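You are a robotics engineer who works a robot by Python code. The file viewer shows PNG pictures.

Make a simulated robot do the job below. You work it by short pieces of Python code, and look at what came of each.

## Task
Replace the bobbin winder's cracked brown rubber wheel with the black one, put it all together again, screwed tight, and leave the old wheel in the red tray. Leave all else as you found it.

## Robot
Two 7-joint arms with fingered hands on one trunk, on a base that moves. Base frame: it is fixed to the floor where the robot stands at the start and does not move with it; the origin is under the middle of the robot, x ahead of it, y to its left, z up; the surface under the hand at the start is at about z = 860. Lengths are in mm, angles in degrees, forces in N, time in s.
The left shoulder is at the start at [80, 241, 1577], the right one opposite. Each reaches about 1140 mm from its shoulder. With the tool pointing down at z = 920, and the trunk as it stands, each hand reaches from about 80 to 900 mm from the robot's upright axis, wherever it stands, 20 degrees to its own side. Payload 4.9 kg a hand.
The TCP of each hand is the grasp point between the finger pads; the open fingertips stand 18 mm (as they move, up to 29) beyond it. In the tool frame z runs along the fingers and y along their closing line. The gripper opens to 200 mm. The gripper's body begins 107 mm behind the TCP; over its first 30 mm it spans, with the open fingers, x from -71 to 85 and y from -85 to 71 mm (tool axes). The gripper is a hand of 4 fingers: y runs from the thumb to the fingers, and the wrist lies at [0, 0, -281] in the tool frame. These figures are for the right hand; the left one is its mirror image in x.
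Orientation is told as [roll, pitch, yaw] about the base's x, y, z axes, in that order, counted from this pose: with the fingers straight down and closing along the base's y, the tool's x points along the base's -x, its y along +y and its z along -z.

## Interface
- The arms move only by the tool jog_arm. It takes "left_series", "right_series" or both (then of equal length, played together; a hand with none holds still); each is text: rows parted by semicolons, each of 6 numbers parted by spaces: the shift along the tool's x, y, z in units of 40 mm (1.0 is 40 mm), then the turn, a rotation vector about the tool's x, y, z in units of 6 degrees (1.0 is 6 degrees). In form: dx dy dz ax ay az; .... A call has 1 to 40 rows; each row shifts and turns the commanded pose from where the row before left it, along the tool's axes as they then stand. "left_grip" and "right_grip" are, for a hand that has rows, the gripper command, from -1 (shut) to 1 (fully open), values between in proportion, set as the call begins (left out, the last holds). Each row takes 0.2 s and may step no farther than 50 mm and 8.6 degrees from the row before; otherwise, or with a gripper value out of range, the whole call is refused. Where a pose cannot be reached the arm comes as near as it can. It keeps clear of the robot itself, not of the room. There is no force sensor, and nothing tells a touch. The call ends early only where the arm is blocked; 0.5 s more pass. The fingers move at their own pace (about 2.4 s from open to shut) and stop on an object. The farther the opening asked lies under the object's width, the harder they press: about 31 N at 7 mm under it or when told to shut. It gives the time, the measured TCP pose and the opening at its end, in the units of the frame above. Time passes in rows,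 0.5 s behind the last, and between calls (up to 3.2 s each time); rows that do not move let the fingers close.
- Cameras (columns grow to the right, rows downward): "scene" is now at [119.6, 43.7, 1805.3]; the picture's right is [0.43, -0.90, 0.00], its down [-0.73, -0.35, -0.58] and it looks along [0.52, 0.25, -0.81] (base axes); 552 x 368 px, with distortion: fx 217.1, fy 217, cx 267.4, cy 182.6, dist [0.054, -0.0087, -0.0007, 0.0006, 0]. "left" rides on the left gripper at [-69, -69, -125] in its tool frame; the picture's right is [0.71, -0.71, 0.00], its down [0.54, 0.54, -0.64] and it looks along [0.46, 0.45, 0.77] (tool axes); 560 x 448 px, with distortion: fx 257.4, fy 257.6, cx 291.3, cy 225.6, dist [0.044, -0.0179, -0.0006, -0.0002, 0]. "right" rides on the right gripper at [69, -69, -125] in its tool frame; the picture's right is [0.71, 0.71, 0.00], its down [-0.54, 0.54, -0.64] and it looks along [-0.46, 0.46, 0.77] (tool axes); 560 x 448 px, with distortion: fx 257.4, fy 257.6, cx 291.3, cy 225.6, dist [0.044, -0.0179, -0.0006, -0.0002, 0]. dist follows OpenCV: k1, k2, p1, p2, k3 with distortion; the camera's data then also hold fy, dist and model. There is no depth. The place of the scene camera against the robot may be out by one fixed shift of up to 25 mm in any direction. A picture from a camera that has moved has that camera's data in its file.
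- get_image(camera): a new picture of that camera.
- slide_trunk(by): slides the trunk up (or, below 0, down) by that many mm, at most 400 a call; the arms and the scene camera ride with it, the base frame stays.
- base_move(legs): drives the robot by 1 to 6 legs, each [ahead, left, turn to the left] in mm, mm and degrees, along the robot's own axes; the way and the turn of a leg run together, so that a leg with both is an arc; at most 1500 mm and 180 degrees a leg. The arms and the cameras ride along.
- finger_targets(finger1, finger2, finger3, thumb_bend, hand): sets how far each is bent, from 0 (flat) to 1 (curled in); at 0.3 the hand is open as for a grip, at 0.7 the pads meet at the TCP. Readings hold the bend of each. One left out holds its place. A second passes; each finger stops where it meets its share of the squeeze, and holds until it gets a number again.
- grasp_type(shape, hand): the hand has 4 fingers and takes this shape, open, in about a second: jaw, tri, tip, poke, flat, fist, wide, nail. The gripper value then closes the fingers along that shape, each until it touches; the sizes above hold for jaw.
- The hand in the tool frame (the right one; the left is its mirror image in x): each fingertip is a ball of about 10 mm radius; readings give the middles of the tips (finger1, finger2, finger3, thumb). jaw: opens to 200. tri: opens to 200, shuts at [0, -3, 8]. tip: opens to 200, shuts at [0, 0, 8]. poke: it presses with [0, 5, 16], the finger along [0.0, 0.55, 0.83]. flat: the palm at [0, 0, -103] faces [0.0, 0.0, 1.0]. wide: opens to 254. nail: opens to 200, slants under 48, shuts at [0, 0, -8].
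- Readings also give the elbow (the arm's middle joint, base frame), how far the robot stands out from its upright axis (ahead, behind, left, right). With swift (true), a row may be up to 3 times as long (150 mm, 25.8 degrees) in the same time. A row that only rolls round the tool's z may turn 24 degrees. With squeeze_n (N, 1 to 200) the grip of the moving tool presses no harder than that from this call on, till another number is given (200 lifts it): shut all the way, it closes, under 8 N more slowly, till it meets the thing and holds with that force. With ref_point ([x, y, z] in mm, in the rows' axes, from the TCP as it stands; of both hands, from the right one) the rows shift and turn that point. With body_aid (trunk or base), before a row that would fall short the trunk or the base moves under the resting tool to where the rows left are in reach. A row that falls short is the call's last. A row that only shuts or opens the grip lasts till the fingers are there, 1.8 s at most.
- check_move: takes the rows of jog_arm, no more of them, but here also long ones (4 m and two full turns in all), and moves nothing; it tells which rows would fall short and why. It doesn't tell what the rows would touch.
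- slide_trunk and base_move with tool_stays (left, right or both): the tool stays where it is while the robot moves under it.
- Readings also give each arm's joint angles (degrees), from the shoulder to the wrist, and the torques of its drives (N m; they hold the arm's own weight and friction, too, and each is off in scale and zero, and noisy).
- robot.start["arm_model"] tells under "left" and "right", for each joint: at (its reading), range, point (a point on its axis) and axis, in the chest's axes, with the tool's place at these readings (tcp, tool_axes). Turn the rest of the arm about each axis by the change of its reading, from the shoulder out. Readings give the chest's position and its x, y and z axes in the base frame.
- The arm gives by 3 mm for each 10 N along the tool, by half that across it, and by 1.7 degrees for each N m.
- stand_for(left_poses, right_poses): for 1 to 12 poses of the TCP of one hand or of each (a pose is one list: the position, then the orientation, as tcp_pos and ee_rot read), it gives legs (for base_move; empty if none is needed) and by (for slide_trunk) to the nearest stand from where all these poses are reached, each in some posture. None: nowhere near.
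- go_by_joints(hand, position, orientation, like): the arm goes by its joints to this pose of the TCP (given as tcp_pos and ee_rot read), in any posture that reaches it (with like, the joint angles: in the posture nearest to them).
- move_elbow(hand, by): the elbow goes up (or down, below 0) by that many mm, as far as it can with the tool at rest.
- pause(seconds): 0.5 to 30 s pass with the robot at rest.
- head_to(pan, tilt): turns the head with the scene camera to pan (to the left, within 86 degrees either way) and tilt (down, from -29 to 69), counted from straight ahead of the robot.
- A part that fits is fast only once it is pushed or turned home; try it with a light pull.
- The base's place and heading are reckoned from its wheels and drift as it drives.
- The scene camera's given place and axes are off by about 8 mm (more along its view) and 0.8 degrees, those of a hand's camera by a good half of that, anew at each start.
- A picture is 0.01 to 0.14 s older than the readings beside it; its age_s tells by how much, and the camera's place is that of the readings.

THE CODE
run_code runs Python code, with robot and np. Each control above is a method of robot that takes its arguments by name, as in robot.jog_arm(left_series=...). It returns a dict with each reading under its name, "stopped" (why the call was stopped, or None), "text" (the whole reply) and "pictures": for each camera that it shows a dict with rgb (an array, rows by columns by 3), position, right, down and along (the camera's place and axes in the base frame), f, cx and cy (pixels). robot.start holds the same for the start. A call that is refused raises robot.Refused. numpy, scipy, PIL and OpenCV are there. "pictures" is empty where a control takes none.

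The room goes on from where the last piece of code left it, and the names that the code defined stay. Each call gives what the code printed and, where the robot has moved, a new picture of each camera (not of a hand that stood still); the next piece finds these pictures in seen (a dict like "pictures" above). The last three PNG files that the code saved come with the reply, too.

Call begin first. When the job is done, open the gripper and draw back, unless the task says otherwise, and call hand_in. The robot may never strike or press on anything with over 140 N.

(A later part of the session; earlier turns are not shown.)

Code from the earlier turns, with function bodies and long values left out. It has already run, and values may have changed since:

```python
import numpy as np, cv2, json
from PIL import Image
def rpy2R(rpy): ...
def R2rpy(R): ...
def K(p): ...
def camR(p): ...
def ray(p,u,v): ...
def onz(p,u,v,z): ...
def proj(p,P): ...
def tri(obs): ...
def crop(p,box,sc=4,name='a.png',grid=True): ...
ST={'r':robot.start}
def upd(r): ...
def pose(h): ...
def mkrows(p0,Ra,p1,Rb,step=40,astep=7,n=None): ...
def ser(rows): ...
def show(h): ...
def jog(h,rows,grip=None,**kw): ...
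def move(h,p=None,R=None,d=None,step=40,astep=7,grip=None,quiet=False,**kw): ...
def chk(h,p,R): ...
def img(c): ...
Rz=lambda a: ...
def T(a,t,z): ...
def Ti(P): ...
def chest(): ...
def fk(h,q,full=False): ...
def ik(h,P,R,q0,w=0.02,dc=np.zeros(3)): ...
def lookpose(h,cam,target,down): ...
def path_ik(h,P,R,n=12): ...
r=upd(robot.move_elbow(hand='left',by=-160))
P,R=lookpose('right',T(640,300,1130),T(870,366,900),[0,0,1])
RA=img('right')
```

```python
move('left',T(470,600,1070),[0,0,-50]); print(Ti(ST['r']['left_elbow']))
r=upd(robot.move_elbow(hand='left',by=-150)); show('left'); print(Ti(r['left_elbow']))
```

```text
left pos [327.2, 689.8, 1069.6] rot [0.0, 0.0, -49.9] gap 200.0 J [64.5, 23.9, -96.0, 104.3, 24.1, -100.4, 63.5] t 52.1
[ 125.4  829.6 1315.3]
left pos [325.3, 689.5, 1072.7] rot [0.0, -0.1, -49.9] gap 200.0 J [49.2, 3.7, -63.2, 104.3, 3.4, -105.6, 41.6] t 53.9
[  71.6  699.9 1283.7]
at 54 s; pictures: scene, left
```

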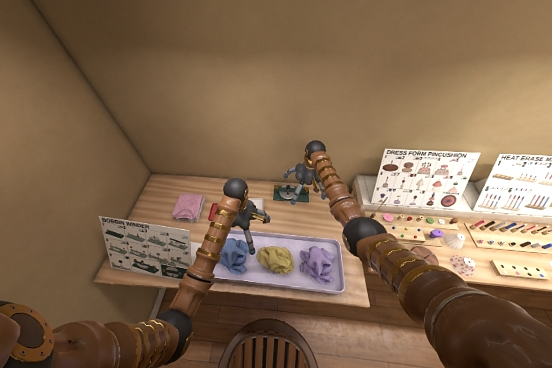

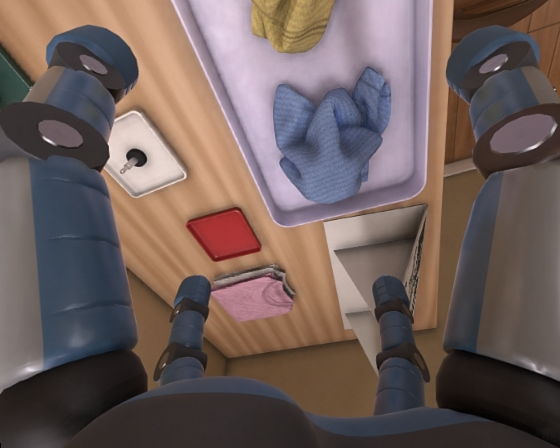

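```python
PL,RL=lookpose('left',T(70,1030,1130),T(365,1030,1020),[0,0,1])
for Pt,Rt in [(T(440,640,1070),[0,0,-60]),(T(330,690,1070),[5,5,-80]),(T(210,800,1070),RL)]:
    q,e=ik('left',Pt,Rt,[40,-10,-30,110,0,-100,0]);print(q,round(e,1),Ti(fk('left',q,True)[2][3]))
try:
    r=upd(robot.go_by_joints(hand='left',position=list(T(430,640,1070)),orientation=[0,0,-60],like=[20,-6,-20,110,0,-104,0])); show('left'); print(Ti(r['left_elbow']),r['stands out'])
except robot.Refused as e: print(e)
path_ik('left',T(260,740,1070),[10,10,-90]);chk('left',T(260,740,1070),[10,10,-90]);
```

```text
[  33.9   -3.5  -38.6  108.7   -2.2 -105.9   20.6] 0.0 [  32.4  667.3 1277.5]
[ 30.7 -23.7 -24.1 124.3 -13.2 -96.1 -14.6] 0.0 [-101.9  596.2 1301.2]
[  2.5 -51.6  17.  131.3  23.1 -52.9 -64.6] 0.0 [-312.4  681.  1417.6]
left pos [276.2, 721.7, 1069.5] rot [0.1, 0.0, -59.8] gap 200.0 J [36.5, -5.7, -40.1, 110.6, -3.9, -105.9, 19.3] t 55.5
[  16.1  658.9 1275.6] [924.0, 300.0, 350.0, 320.0]
[  35.4  -13.8  -33.6  116.6  -10.  -101.9    3.9] 0.1 elbow [ -33.   623.4 1284. ]
[ 32.7 -21.8 -26.  122.6 -12.9 -96.4  -9.7] 0.1 elbow [ -87.1  597.8 1297.5]
[ 29.5 -29.3 -18.2 127.8 -12.5 -89.6 -21.7] 0.1 elbow [-140.3  581.8 1317.2]
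[ 25.9 -36.5 -10.1 131.7  -9.  -81.9 -32.5] 0.1 elbow [-192.7  575.1 1342.8]
every row is in reach
left fingertips at the last pose, as now bent (base frame): [[87.0, 672.0, 1044.0], [196.0, 776.0, 1082.0], [88.0, 888.0, 1082.0], [-21.0, 784.0, 1044.0]]
at 56 s; pictures: scene, left
```

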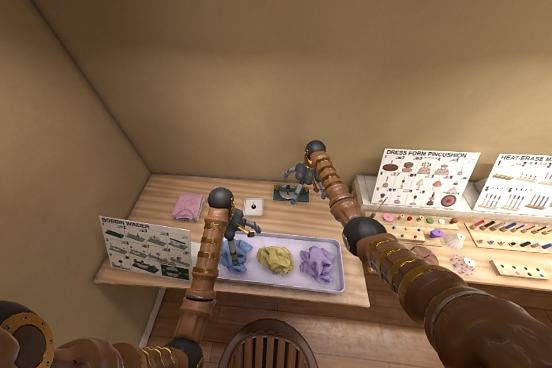

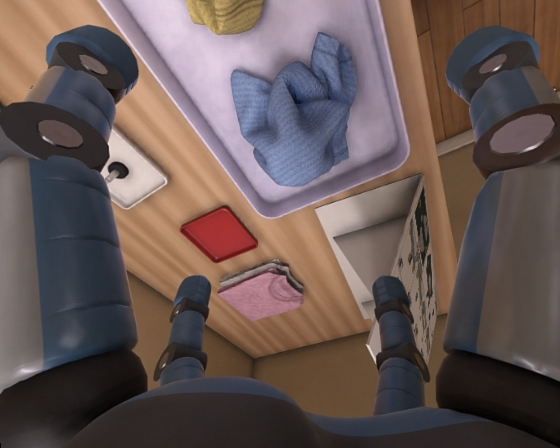

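```python
move('left',T(260,690,1070),[10,10,-90])
move('left',T(205,820,1070),RL)
path_ik('left',PL,RL);chk('left',PL,RL);
```

```text
left pos [97.8, 730.8, 1072.6] rot [9.9, 9.8, -90.2] gap 200.0 J [5.9, -36.0, -8.1, 132.1, -11.9, -84.3, -14.3] t 57.9
left pos [13.8, 845.0, 1068.3] rot [21.6, 20.5, -117.9] gap 200.0 J [-13.7, -56.9, 21.2, 130.6, 19.9, -46.7, -48.8] t 60.0
[-19.6 -57.1  29.5 127.2  28.2 -46.1 -51. ] 0.1 elbow [-318.8  821.9 1453.4]
[-25.1 -58.4  36.4 123.5  36.  -44.3 -53.5] 0.1 elbow [-309.6  859.5 1464. ]
[-30.5 -60.2  42.2 118.9  43.9 -42.2 -56.6] 0.1 elbow [-298.   896.3 1477.5]
[-35.8 -62.2  47.  113.6  52.1 -39.8 -60.6] 0.1 elbow [-283.7  931.5 1493. ]
every row is in reach
left fingertips at the last pose, as now bent (base frame): [[-64.0, 961.0, 1025.0], [68.0, 991.0, 1102.0], [33.0, 1143.0, 1103.0], [-99.0, 1113.0, 1025.0]]
at 60 s; pictures: scene, left
```

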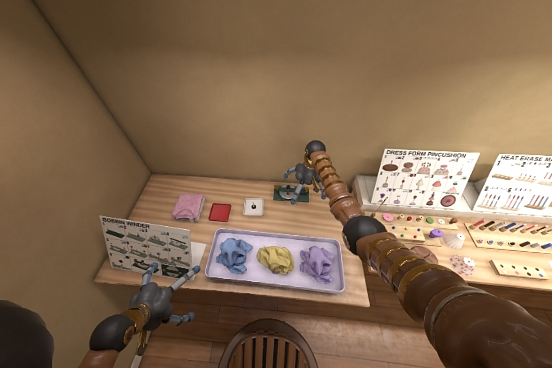

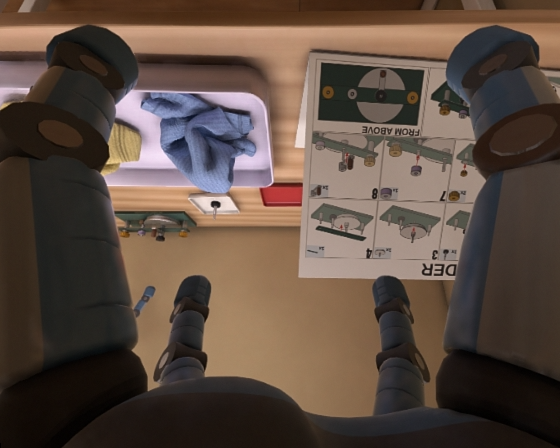

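```python
C1=seen['left']
move('left',T(215,930,1060),RL); C2=img('left')
move('left',T(215,1060,1060),RL); C3=img('left')
print(Ti(ST['r']['left_elbow']))
for c,n in ((C2,'a.png'),(C3,'b.png')):
    Image.fromarray(c['rgb'][20:300,100:480][::-1,::-1]).resize((380*4,280*4),Image.BICUBIC).save(n)
```

```text
left pos [0.5, 955.5, 1061.6] rot [21.9, 20.7, -118.0] gap 200.0 J [-23.0, -56.5, 36.8, 122.2, 37.4, -44.8, -57.4] t 61.3
left pos [-29.0, 1079.2, 1059.3] rot [22.1, 20.5, -118.0] gap 200.0 J [-29.2, -54.2, 52.8, 109.6, 57.0, -47.6, -74.9] t 62.7
[-279.1  884.  1444.3]
at 63 s; pictures: scene, left, a.png, b.png
```

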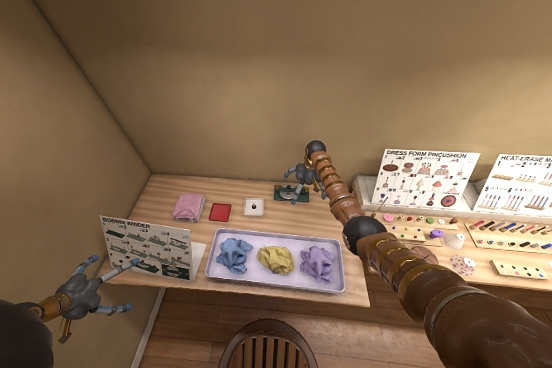

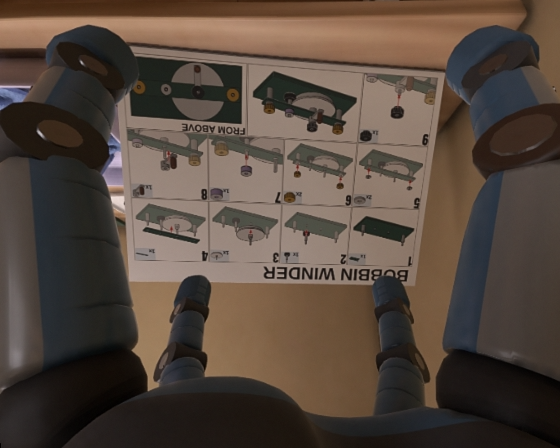

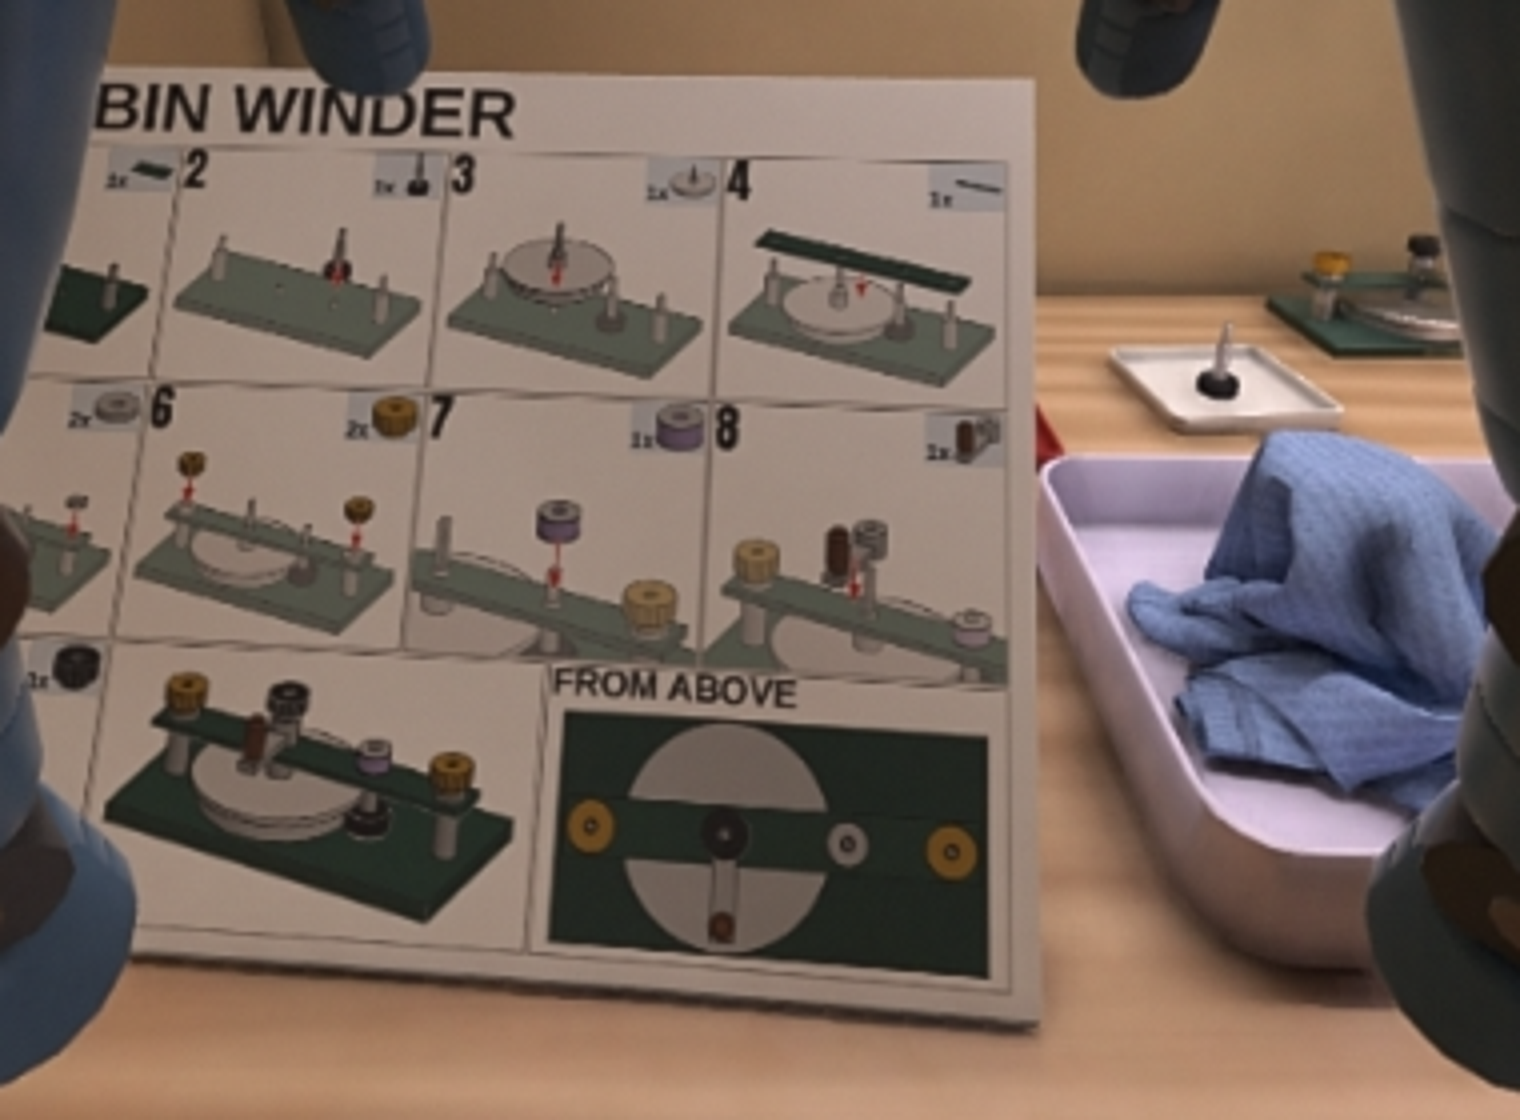

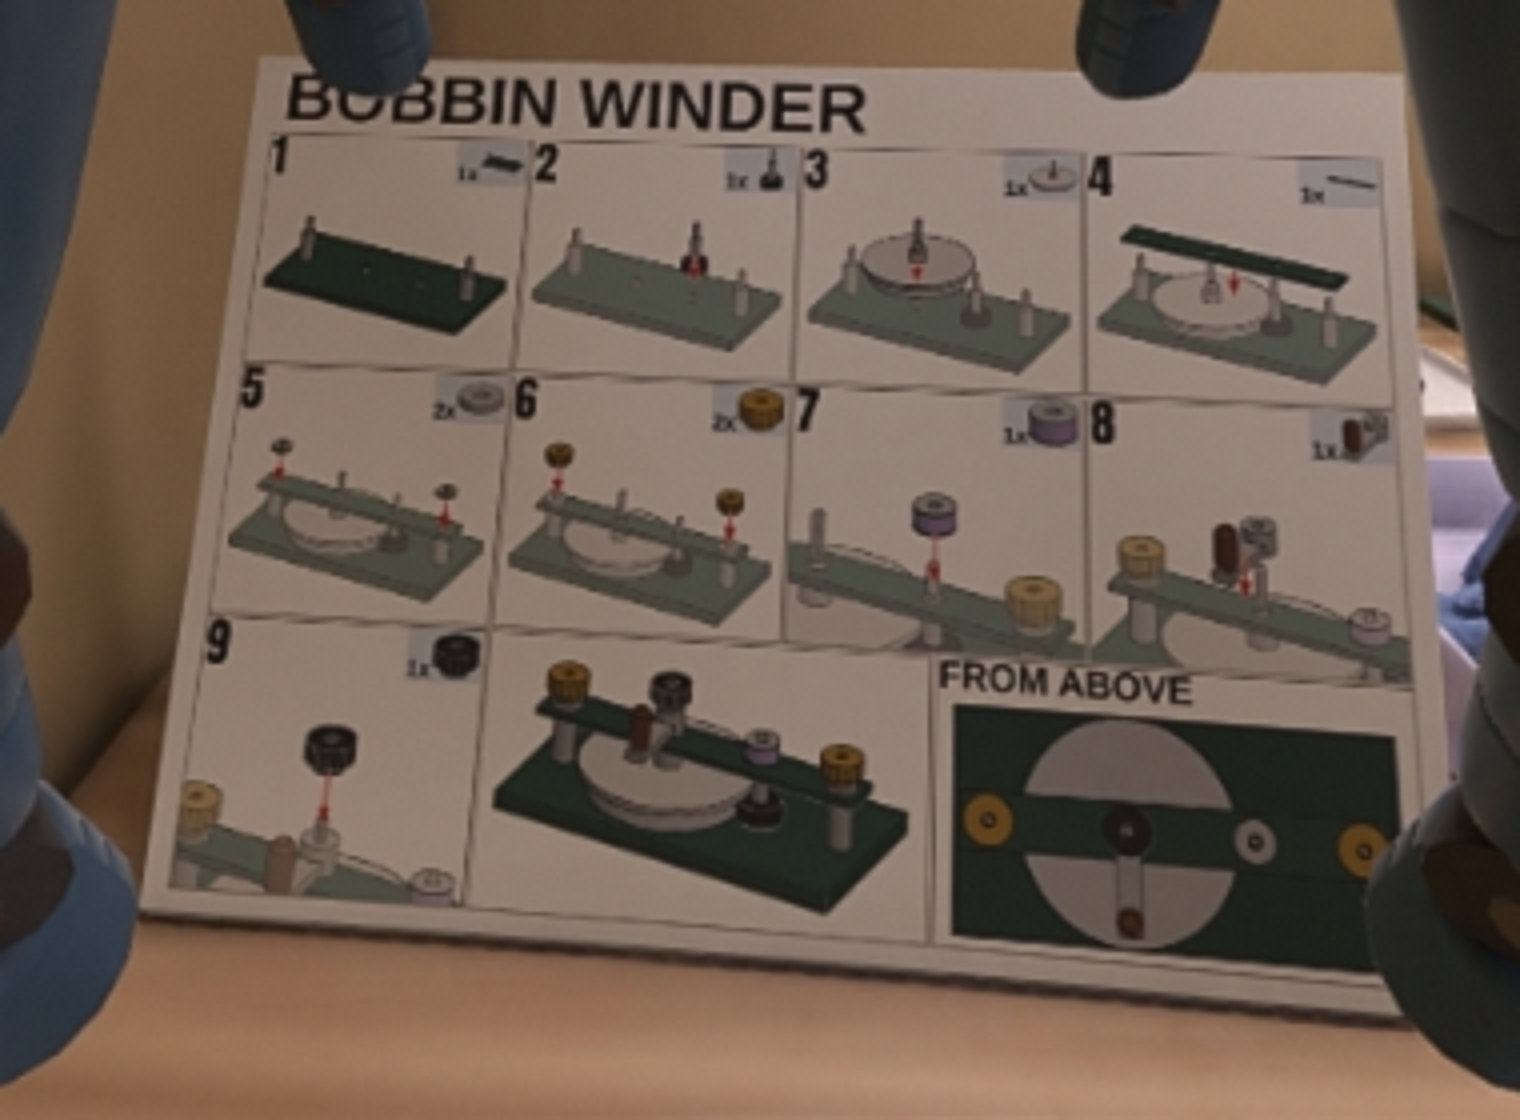

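```python
print(tri([(C1,298.5,277),(C2,480-1034/4,300-80/4)]),)
X,_=tri([(C1,298.5,277),(C2,480-1034/4,300-80/4),(C3,480-1403/4,300-73/4)]);print(Ti(X),_)
X,_=tri([(C1,309.5,51.5),(C2,480-1038/4,300-1026/4)]);print(Ti(X),_)
Pv,Rv=lookpose('left',T(150,1100,1150),T(170,440,800),[0,0,1])
print(Ti(Pv),R2rpy(Rv)); path_ik('left',Pv,Rv); chk('left',Pv,Rv);
```

```text
(array([ 241.7,  909. , 1066.2]), [array([ 0., -0.]), array([-0.,  0.])])
[ 436.8  831.6 1067.2] [array([0.2, 0.3]), array([-0.5,  0.4]), array([ 0.3, -0.7])]
[294.1 844.6 798.7] [array([0. , 0.2]), array([-0. , -0.2])]
[ 153.7  962.6 1071.8] [ 15.9  15.5 151.9]
[-36.5 -60.3  52.4 107.5  70.  -48.6 -97.2] 0.2 elbow [-273.3  935.1 1483.1]
[ -42.6  -64.4   51.8  106.7   77.4  -53.1 -116.6] 0.1 elbow [-257.6  974.7 1510.4]
[ -47.3  -66.    51.7  107.2   78.6  -60.3 -132.5] 0.1 elbow [-236.8 1000.2 1521.3]
[ -51.2  -66.    51.5  109.3   75.2  -68.6 -145.6] 0.0 elbow [-215.4 1016.  1521.2]
every row is in reach
left fingertips at the last pose, as now bent (base frame): [[-159.0, 1021.0, 1035.0], [-122.0, 881.0, 1093.0], [29.0, 920.0, 1093.0], [-8.0, 1060.0, 1034.0]]
at 63 s; pictures: scene
```

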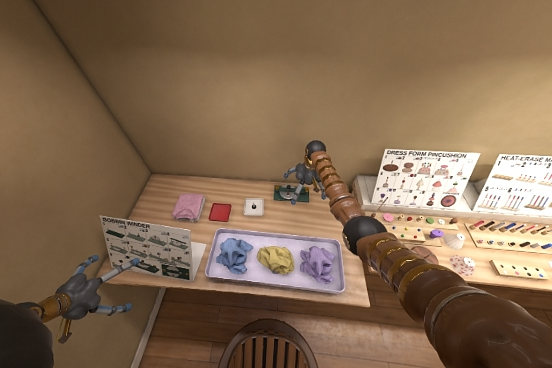

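```python
move('left',Pv,Rv)
```

```text
left pos [-65.4, 973.4, 1071.6] rot [16.0, 15.4, 151.4] gap 200.0 J [-43.3, -56.7, 56.9, 109.7, 68.1, -80.7, -149.9] t 65.7
at 66 s; pictures: scene, left
```

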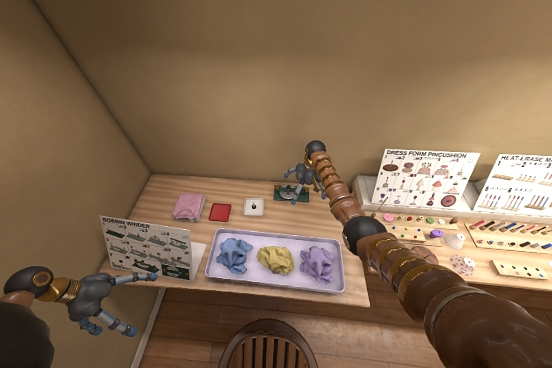

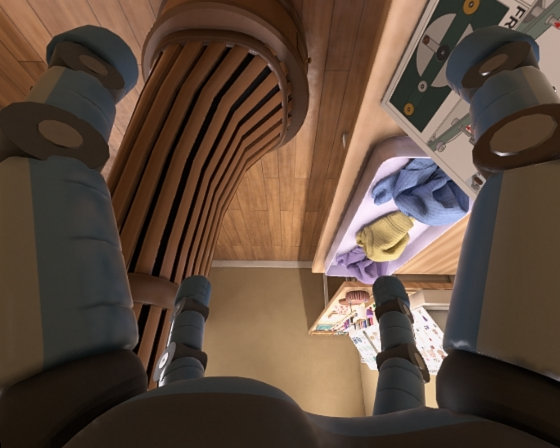

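```python
V=seen['left']
def ont(p,u,v,t):
    o,d=ray(p,u,v);o=Ti(o);d=Ti(d);return o+d*(t-o[1])/d[1]
for uv in [(309,90),(290,140),(250,163),(235,190),(222,220),(212,255),(207,275),(142,55),(130,125),(110,180)]: print(uv,ont(V,*uv,442))
for uv in [(390,0),(352,140),(314,262),(345,140)]: print(uv,Ti(onz(V,*uv,797)),Ti(onz(V,*uv,770)))
crop(V,(200,0,440,300),4)
```

```text
(309, 90) [234.8 442.  188.4]
(290, 140) [160.4 442.  460.2]
(250, 163) [ 28.7 442.  567.3]
(235, 190) [ -9.5 442.  676.7]
(222, 220) [-36.  442.  783.8]
(212, 255) [-48.8 442.  892.4]
(207, 275) [-53.4 442.  947.9]
(142, 55) [-468.2  442.    -8.7]
(130, 125) [-401.9  442.   407.5]
(110, 180) [-394.   442.   648.1]
(390, 0) [262.6 964.7 797. ] [271.  954.2 770. ]
(352, 140) [267.5 766.1 797. ] [276.3 740.5 770. ]
(314, 262) [262.4 131.8 797. ] [270.8  57.6 770. ]
(345, 140) [255.  765.9 797. ] [262.9 740.3 770. ]
at 66 s; pictures: a.png
```

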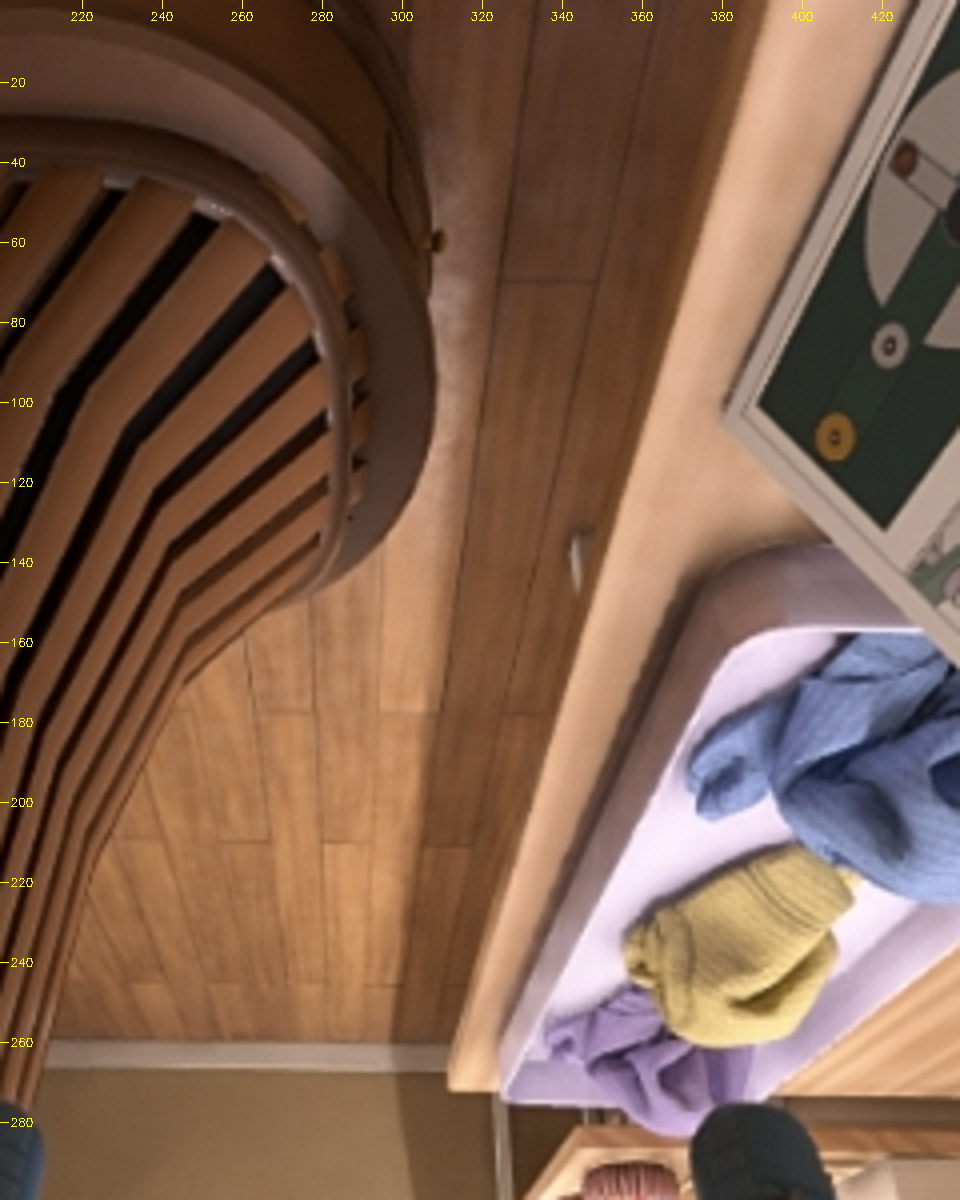

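```python
print(Ti(onz(V,345,140,20)))
move('left',T(200,900,1070),RL)
move('left',T(260,690,1070),[10,10,-90])
move('left',T(430,640,1070),[0,0,-60])
move('right',T(520,220,1060),[0,0,-16])
print(Ti(ST['r']['left_elbow']),Ti(ST['r']['right_elbow']))
```

```text
[480.5  27.5  20. ]
left pos [-6.5, 923.7, 1068.9] rot [21.4, 20.1, -117.8] gap 200.0 J [6.4, -45.1, 30.6, 126.1, 37.7, -60.9, -80.6] t 68.9
left pos [98.6, 726.8, 1071.3] rot [10.2, 10.4, -89.8] gap 200.0 J [8.2, -36.7, -9.8, 131.9, -13.5, -82.9, -14.8] t 70.6
left pos [275.9, 722.8, 1066.6] rot [-0.2, -0.2, -60.4] gap 200.0 J [16.0, -4.6, -21.0, 110.1, -1.6, -105.7, 20.6] t 72.7
right pos [454.0, 331.4, 1060.7] rot [0.0, -0.1, -16.1] gap 200.0 J [14.6, 6.2, -17.8, 97.8, 1.8, -103.4, -57.0] t 75.2
[  15.3  673.9 1277.5] [ 100.3  198.7 1286.8]
at 75 s; pictures: scene, right, left
```

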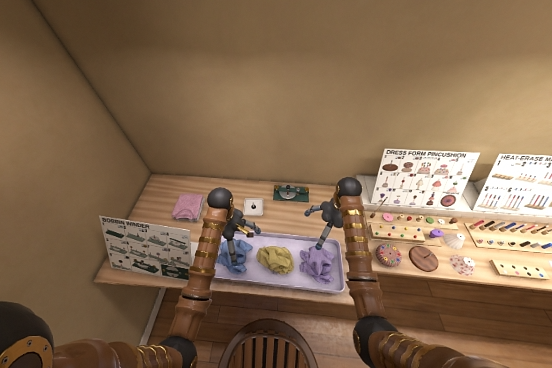

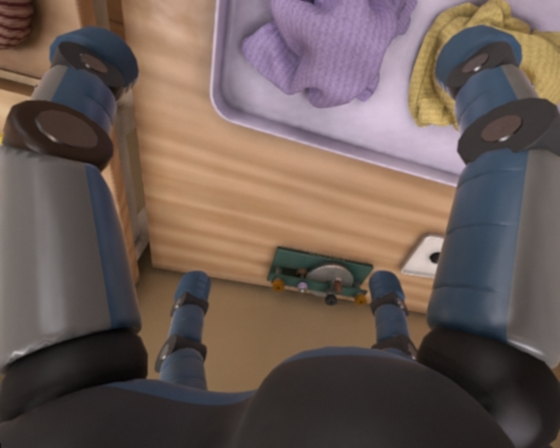

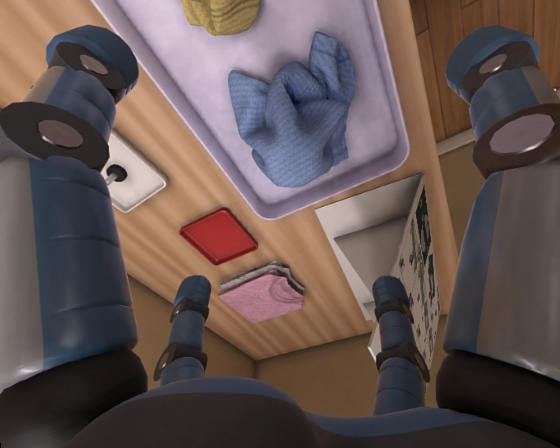

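```python
RB=seen['right']; S2=seen['scene']
for n,a,b in [('knob',(319.7,197.5),(331,300)),('nutR',(239,173),(278.5,285)),('nutL',(364,202),(361,299)),('cornerFR',(237.5,111),(277.5,247)),('cornerFL',(384,151),(373,265))]:
    X,e=tri([(RA,*a),(RB,*b)]);print(n,Ti(X),e)
print('wall',[Ti(onz(RA,*uv,797)) for uv in [(130,170),(430,234)]],[Ti(onz(RB,*uv,797)) for uv in [(152,267),(420,312)]],[Ti(onz(S2,*uv,797)) for uv in [(152,174),(348,188)]])
for i in range(3):
    t0=ST['r']['time'];r=upd(robot.base_move(legs=[[50,-8,0]]));print(r['robot x, y, heading'],Ti([*r['robot x, y, heading'][:2],0]),r['time']-t0)
    if r['stopped']:break
```

```text
knob [860.7 407.4 863. ] [array([ 1.2, -0.2]), array([-0.8,  0.1])]
nutR [859.1 289.3 850.7] [array([ 1.9, -0.8]), array([-1.2,  0.6])]
nutL [866.6 485.6 841.5] [array([0.9, 0. ]), array([-0.7, -0. ])]
cornerFR [799.2 271.1 799.8] [array([ 1.2, -0.4]), array([-0.7,  0.3])]
cornerFL [800.2 494.2 793.7] [array([ 0.9, -0. ]), array([-0.7, -0. ])]
wall [array([945. , 116.4, 797. ]), array([939.4, 678.2, 797. ])] [array([938.9,  17.3, 797. ]), array([934. , 702.7, 797. ])] [array([ 964.9, 1336.7,  797. ]), array([966.9,   4.1, 797. ])]
[-114.7, 419.5, 13.4] [-17.4 434.6   0. ] 1.5999999999999943
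[-62.5, 427.5, 13.5] [ 35.3 430.6   0. ] 1.6000000000000085
[-9.3, 434.5, 13.4] [ 88.7 425.5   0. ] 1.5999999999999943
at 80 s; pictures: scene, right, left
```

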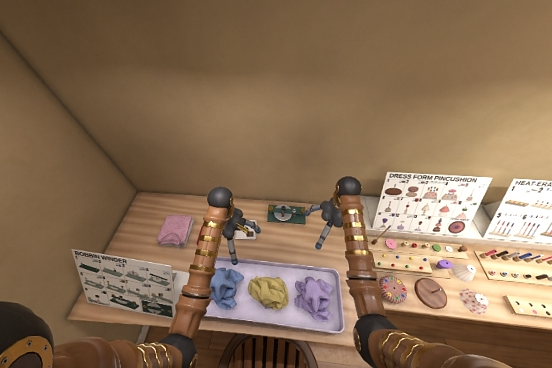

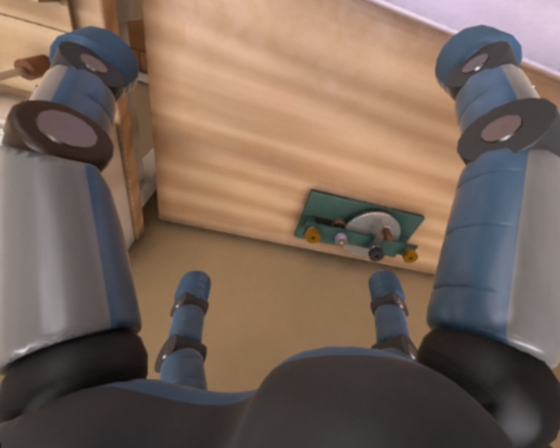

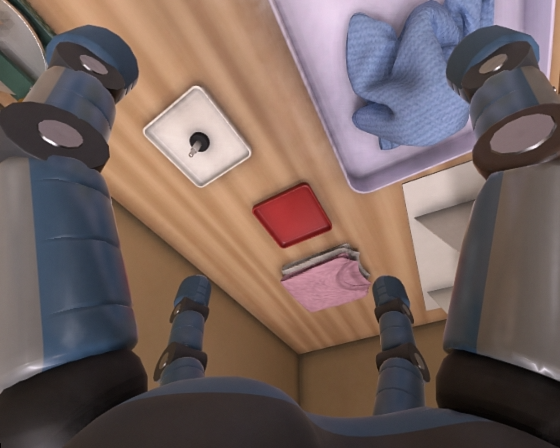

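```python
L3=seen['left'];S3=seen['scene'];RC=seen['right']
def az(p,u,v):
    o,d=ray(p,u,v);return Ti(o)[:2],Ti(d)[:2]/np.linalg.norm(d[:2])
def enh(p,box,sc=4):
    a=p['rgb'][box[1]:box[3],box[0]:box[2]].astype(float).mean(2);a=cv2.GaussianBlur(a,(0,0),.8);lo,hi=np.percentile(a,[2,90]);a=np.clip((a-lo)/(hi-lo),0,1)*255
    return cv2.resize(a.astype(np.uint8),None,fx=sc,fy=sc,interpolation=cv2.INTER_CUBIC)
Image.fromarray(np.hstack([enh(L3,(260,330,340,410),5),enh(S3,(70,130,150,210),5),enh(C2,(380,250,460,330),5)])).save('a.png')
crop(RC,(110,120,230,280),6,'b.png')
```

```text
at 80 s; pictures: a.png, b.png
```

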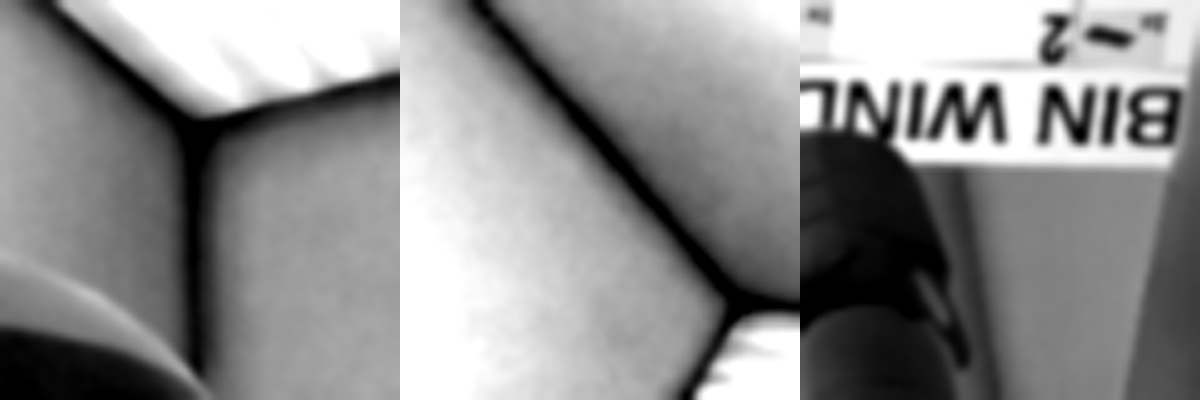

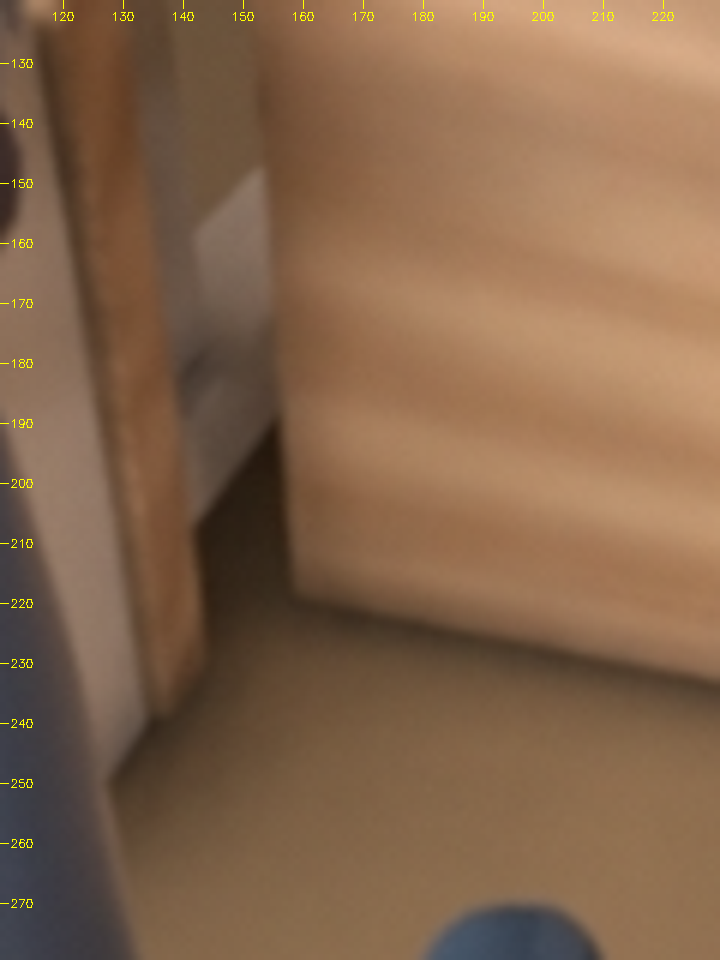

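```python
obs=[az(L3,299,370),az(L3,299,395),az(S3,70+(600-400)/5,130+140/5),az(C2,380+(975-800)/5,250+260/5)]
def inter(obs):
    A=np.zeros((2,2));b=np.zeros(2)
    for o,d in obs:
        M=np.eye(2)-np.outer(d,d);A+=M;b+=M@o
    return np.linalg.solve(A,b)
print(obs);print(inter(obs),inter([obs[0],obs[3]]),inter([obs[2],obs[3]]))
print(Ti(onz(L3,300,353,797)),Ti(onz(RC,158.5,219,797)),Ti(onz(RC,430,274,797)),Ti(onz(L3,120,205,797)))
```

```text
[(array([539.6, 533.4]), array([0.5, 0.9])), (array([539.6, 533.4]), array([0.5, 0.9])), (array([222.2, 431.2]), array([0.6, 0.8])), (array([ 68.3, 930.6]), array([0.9, 0.4]))]
[ 945.6 1328.2] [ 942.  1329.6] [ 966.  1340.6]
[ 933.8 1324.   797. ] [942.3  15.8 797. ] [941.1 606.7 797. ] [946.7 629.  797. ]
at 80 s; pictures: none, as the robot has not moved
```

```python
t0=ST['r']['time'];r=upd(robot.base_move(legs=[[35,-5,0]]));print(Ti([*r['robot x, y, heading'][:2],0]),r['time']-t0)
move('right',T(600,110,1080),[0,0,-16])
upd(robot.slide_trunk(by=-60)); print(ST['r']['chest position'])
Pv,Rv=lookpose('left',T(680,410,1080),T(862,385,850),[0,0,1])
print(Ti(Pv),R2rpy(Rv)); path_ik('left',Pv,Rv); chk('left',Pv,Rv);
```

```text
[116.7 418.9   0. ] 1.5
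right pos [555.6, 241.9, 1080.4] rot [0.2, -0.2, -16.0] gap 200.0 J [21.4, -6.5, -10.3, 114.2, -1.2, -107.5, -72.0] t 82.9
[26.2, 434.1, 1666.0]
[774.  396.6 953.5] [  -1.1   -0.9 -129.8]
[  12.5    2.7  -25.4  100.5    1.5 -103.4   12.1] 0.0 elbow [ 257.6  652.4 1221.8]
[   8.1   10.1  -29.4   90.8    5.5 -100.3    3.2] 0.1 elbow [ 312.7  653.6 1232.9]
[  3.1  18.6 -32.8  79.1  10.6 -95.7  -6.6] 0.1 elbow [ 373.4  644.9 1254. ]
[ -3.5  28.1 -35.5  64.4  16.5 -89.3 -18.2] 0.1 elbow [ 435.7  619.7 1288.3]
every row is in reach
left fingertips at the last pose, as now bent (base frame): [[595.0, 475.0, 948.0], [749.0, 489.0, 944.0], [735.0, 644.0, 944.0], [581.0, 630.0, 948.0]]
at 84 s; pictures: scene, right, left
```

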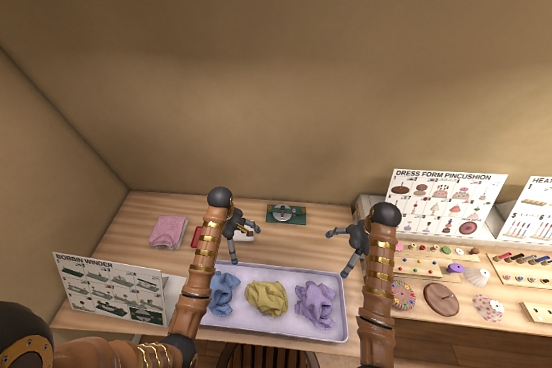

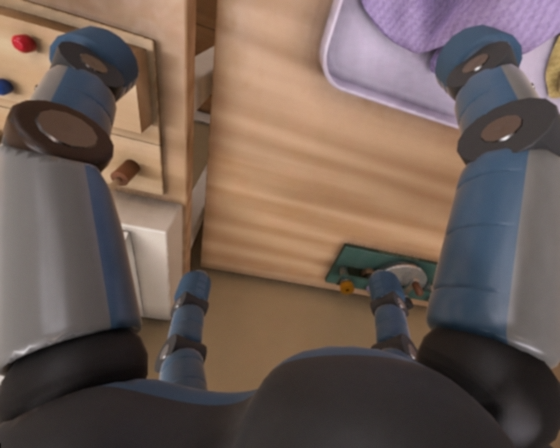

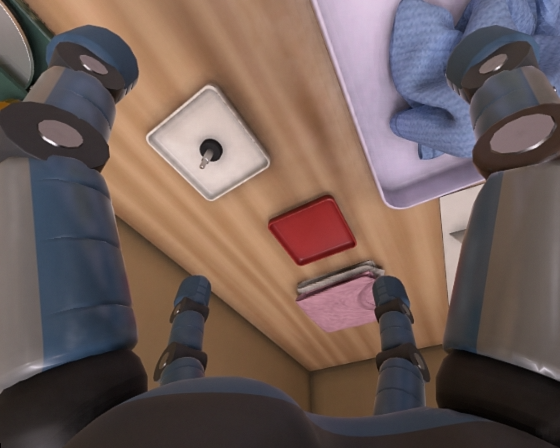

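```python
L4=seen['left']
move('left',T(774,397,965),[0,0,-122]); L5=img('left')
def flip(p,box,sc=4,name='a.png',gain=1.0):
    a=Image.fromarray(p['rgb']).crop(box).resize(((box[2]-box[0])*sc,(box[3]-box[1])*sc),Image.BICUBIC)
    im=np.ascontiguousarray(np.clip(255*(np.array(a)/255.)**(1/gain),0,255).astype(np.uint8)[::-1,::-1])
    st=10 if sc>=5 else 20;H,W=im.shape[:2]
    for u in range((box[0]//st+1)*st,box[2],st):
        x=W-int((u-box[0]+.5)*sc); cv2.line(im,(x,0),(x,8),(255,255,0),1); cv2.putText(im,str(u),(x-12,20),0,.38,(255,255,0),1)
    for v in range((box[1]//st+1)*st,box[3],st):
        y=H-int((v-box[1]+.5)*sc); cv2.line(im,(0,y),(8,y),(255,255,0),1); cv2.putText(im,str(v),(10,y+4),0,.38,(255,255,0),1)
    if name: Image.fromarray(im).save(name)
    return im
flip(L5,(170,130,420,290),6,gain=1.4);
```

```text
left pos [665.2, 559.3, 964.1] rot [-0.2, -0.2, -122.1] gap 200.0 J [-3.4, 26.5, -34.5, 68.6, 14.6, -90.9, -10.3] t 87.0
at 87 s; pictures: scene, left, a.png
```

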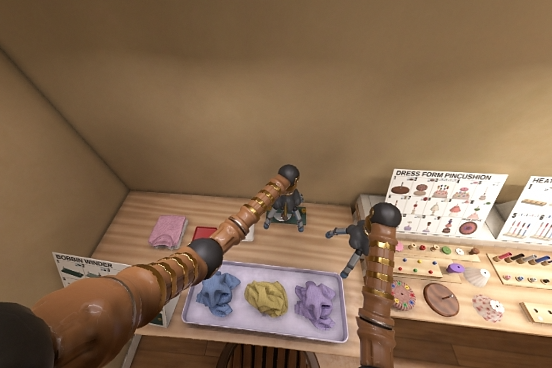

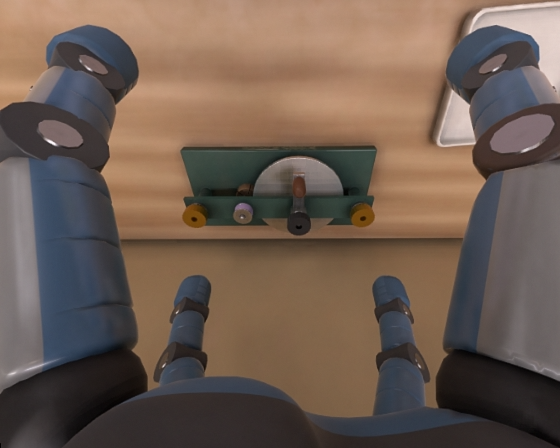

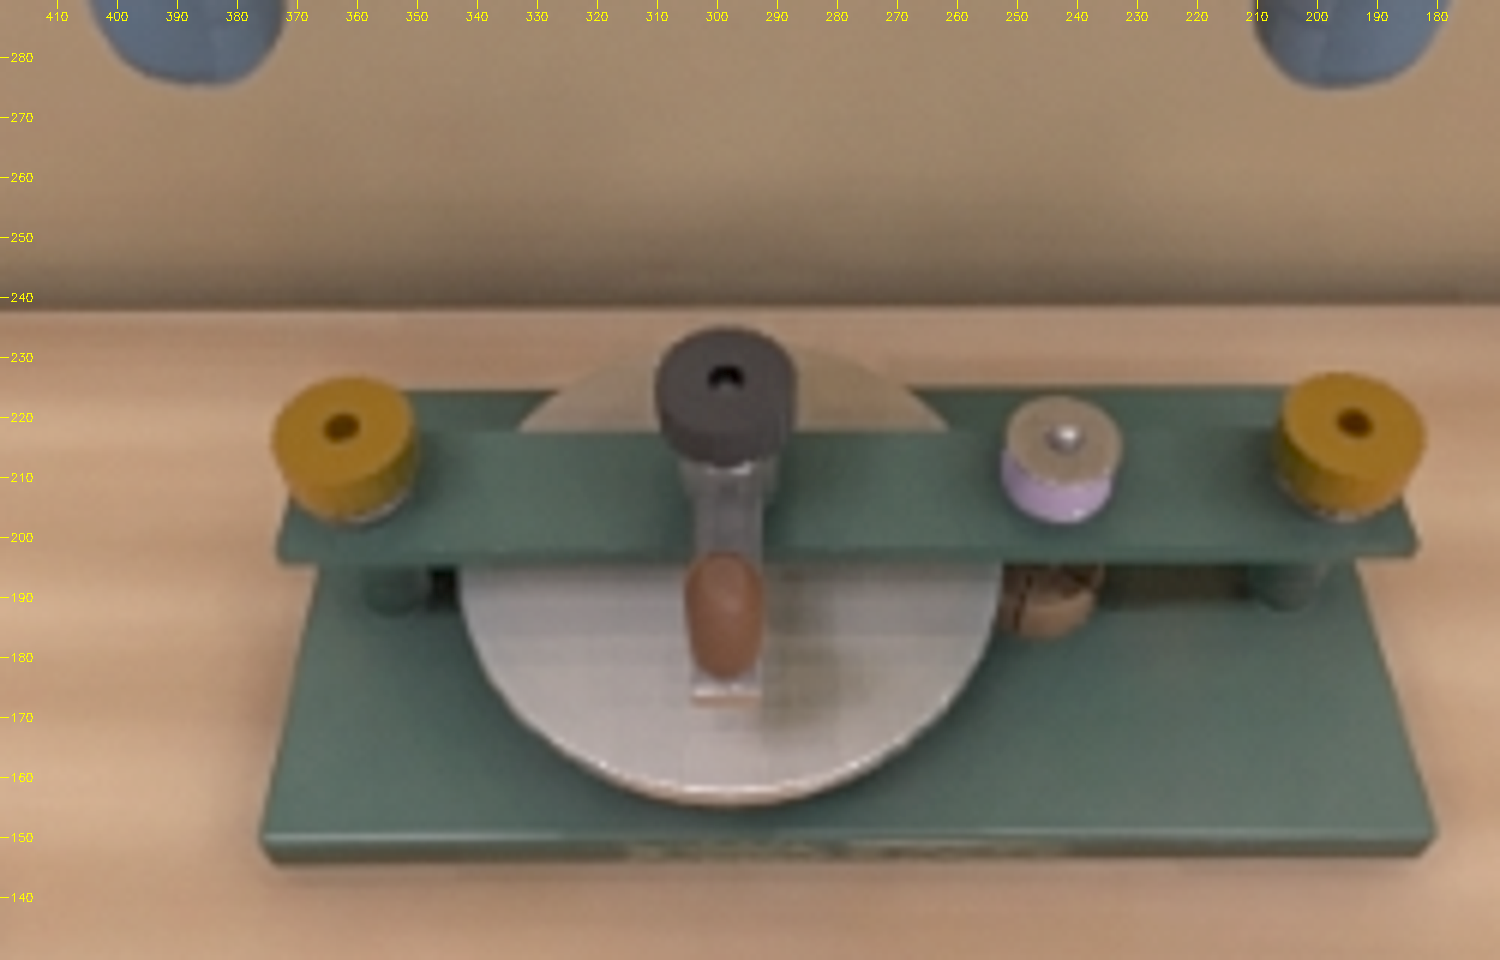

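```python
def snap(h):
    p=dict(img(h)); P,R=pose(h); p['P']=P;p['R']=R;p['h']=h; return p
views=[]
for (a,t,z,yaw) in [(790,390,935,-122),(795,350,935,-80),(800,330,935,-35),(795,430,935,-165),(800,450,935,-210)]:
    move('left',T(a,t,z),[0,0,yaw]); views.append(snap('left'))
Image.fromarray(np.vstack([np.hstack([v['rgb'][0:330,90:490] for v in views[:3]]),np.hstack([v['rgb'][0:330,90:490] for v in views[3:]+[L5]])])).save('a.png')
```

```text
left pos [682.2, 557.3, 936.6] rot [0.0, 0.1, -122.1] gap 200.0 J [-5.8, 29.3, -34.1, 60.3, 15.7, -85.1, -10.5] t 87.7
left pos [696.1, 520.7, 934.1] rot [0.0, -0.1, -80.0] gap 200.0 J [-14.8, 32.0, -25.3, 53.5, 13.2, -82.9, 31.6] t 90.2
left pos [705.0, 500.0, 935.2] rot [0.1, 0.0, -34.8] gap 200.0 J [-21.4, 33.6, -16.4, 49.5, 8.9, -81.9, 75.6] t 92.1
left pos [677.4, 599.8, 936.2] rot [0.1, 0.1, -165.1] gap 200.0 J [2.6, 28.9, -41.3, 62.9, 18.7, -85.3, -55.0] t 96.3
left pos [679.2, 618.1, 933.5] rot [0.0, 0.3, 150.0] gap 200.0 J [9.3, 31.1, -51.4, 63.3, 23.8, -84.1, -98.1] t 98.2
at 98 s; pictures: scene, left, a.png
```

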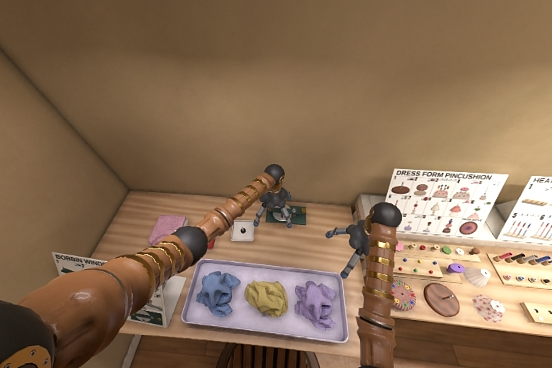

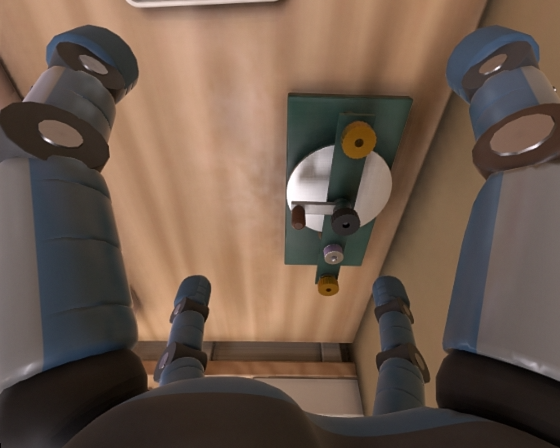

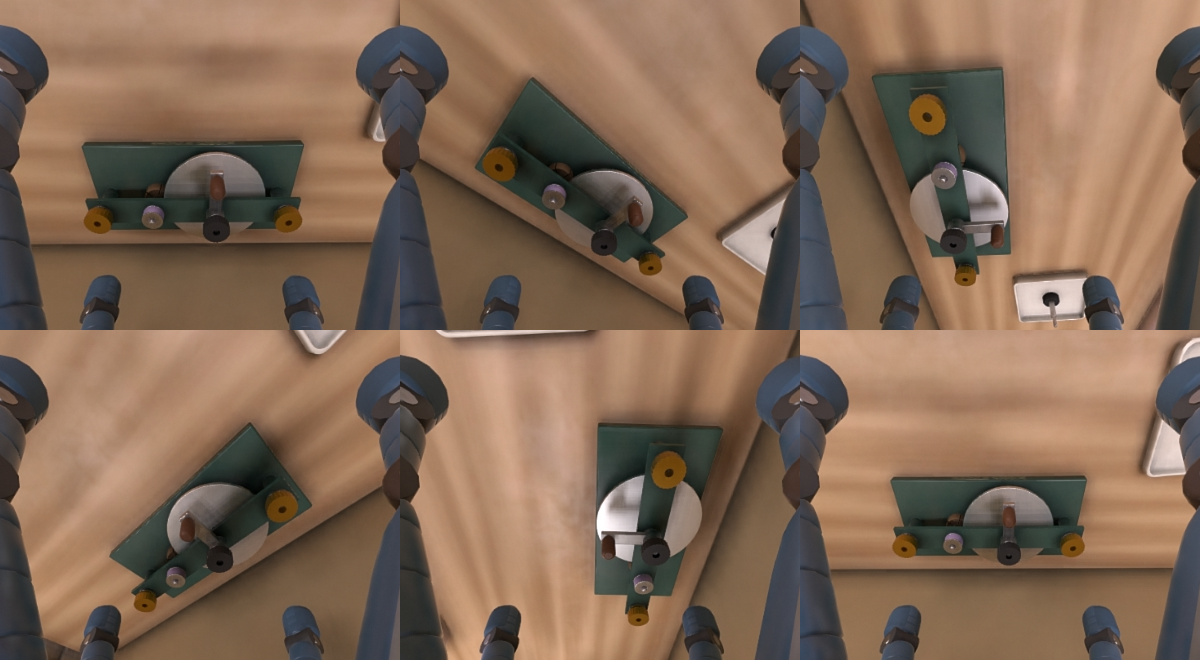

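```python
move('left',T(740,390,950),[0,0,-122])
Pv,Rv=lookpose('left',T(600,375,960),T(862,375,840),[0,0,1])
print(Ti(Pv),R2rpy(Rv)); r=chk('left',Pv,Rv)
move('left',Pv,Rv); views.append(snap('left'))
flip(views[-1],(170,150,420,280),6,gain=1.4);
```

```text
left pos [633.3, 546.4, 952.7] rot [-0.2, 0.0, -121.7] gap 200.0 J [-3.3, 22.2, -34.6, 73.1, 12.3, -91.7, -8.9] t 101.2
[741.7 374.5 889.9] [  18.5   17.7 -119.1]
every row is in reach
left fingertips at the last pose, as now bent (base frame): [[590.0, 441.0, 847.0], [727.0, 472.0, 914.0], [693.0, 624.0, 915.0], [555.0, 593.0, 848.0]]
left pos [637.5, 531.1, 888.4] rot [18.3, 17.8, -119.0] gap 200.0 J [-2.2, 9.6, -39.1, 76.1, -11.8, -64.8, -0.3] t 102.5
at 102 s; pictures: scene, left, a.png
```

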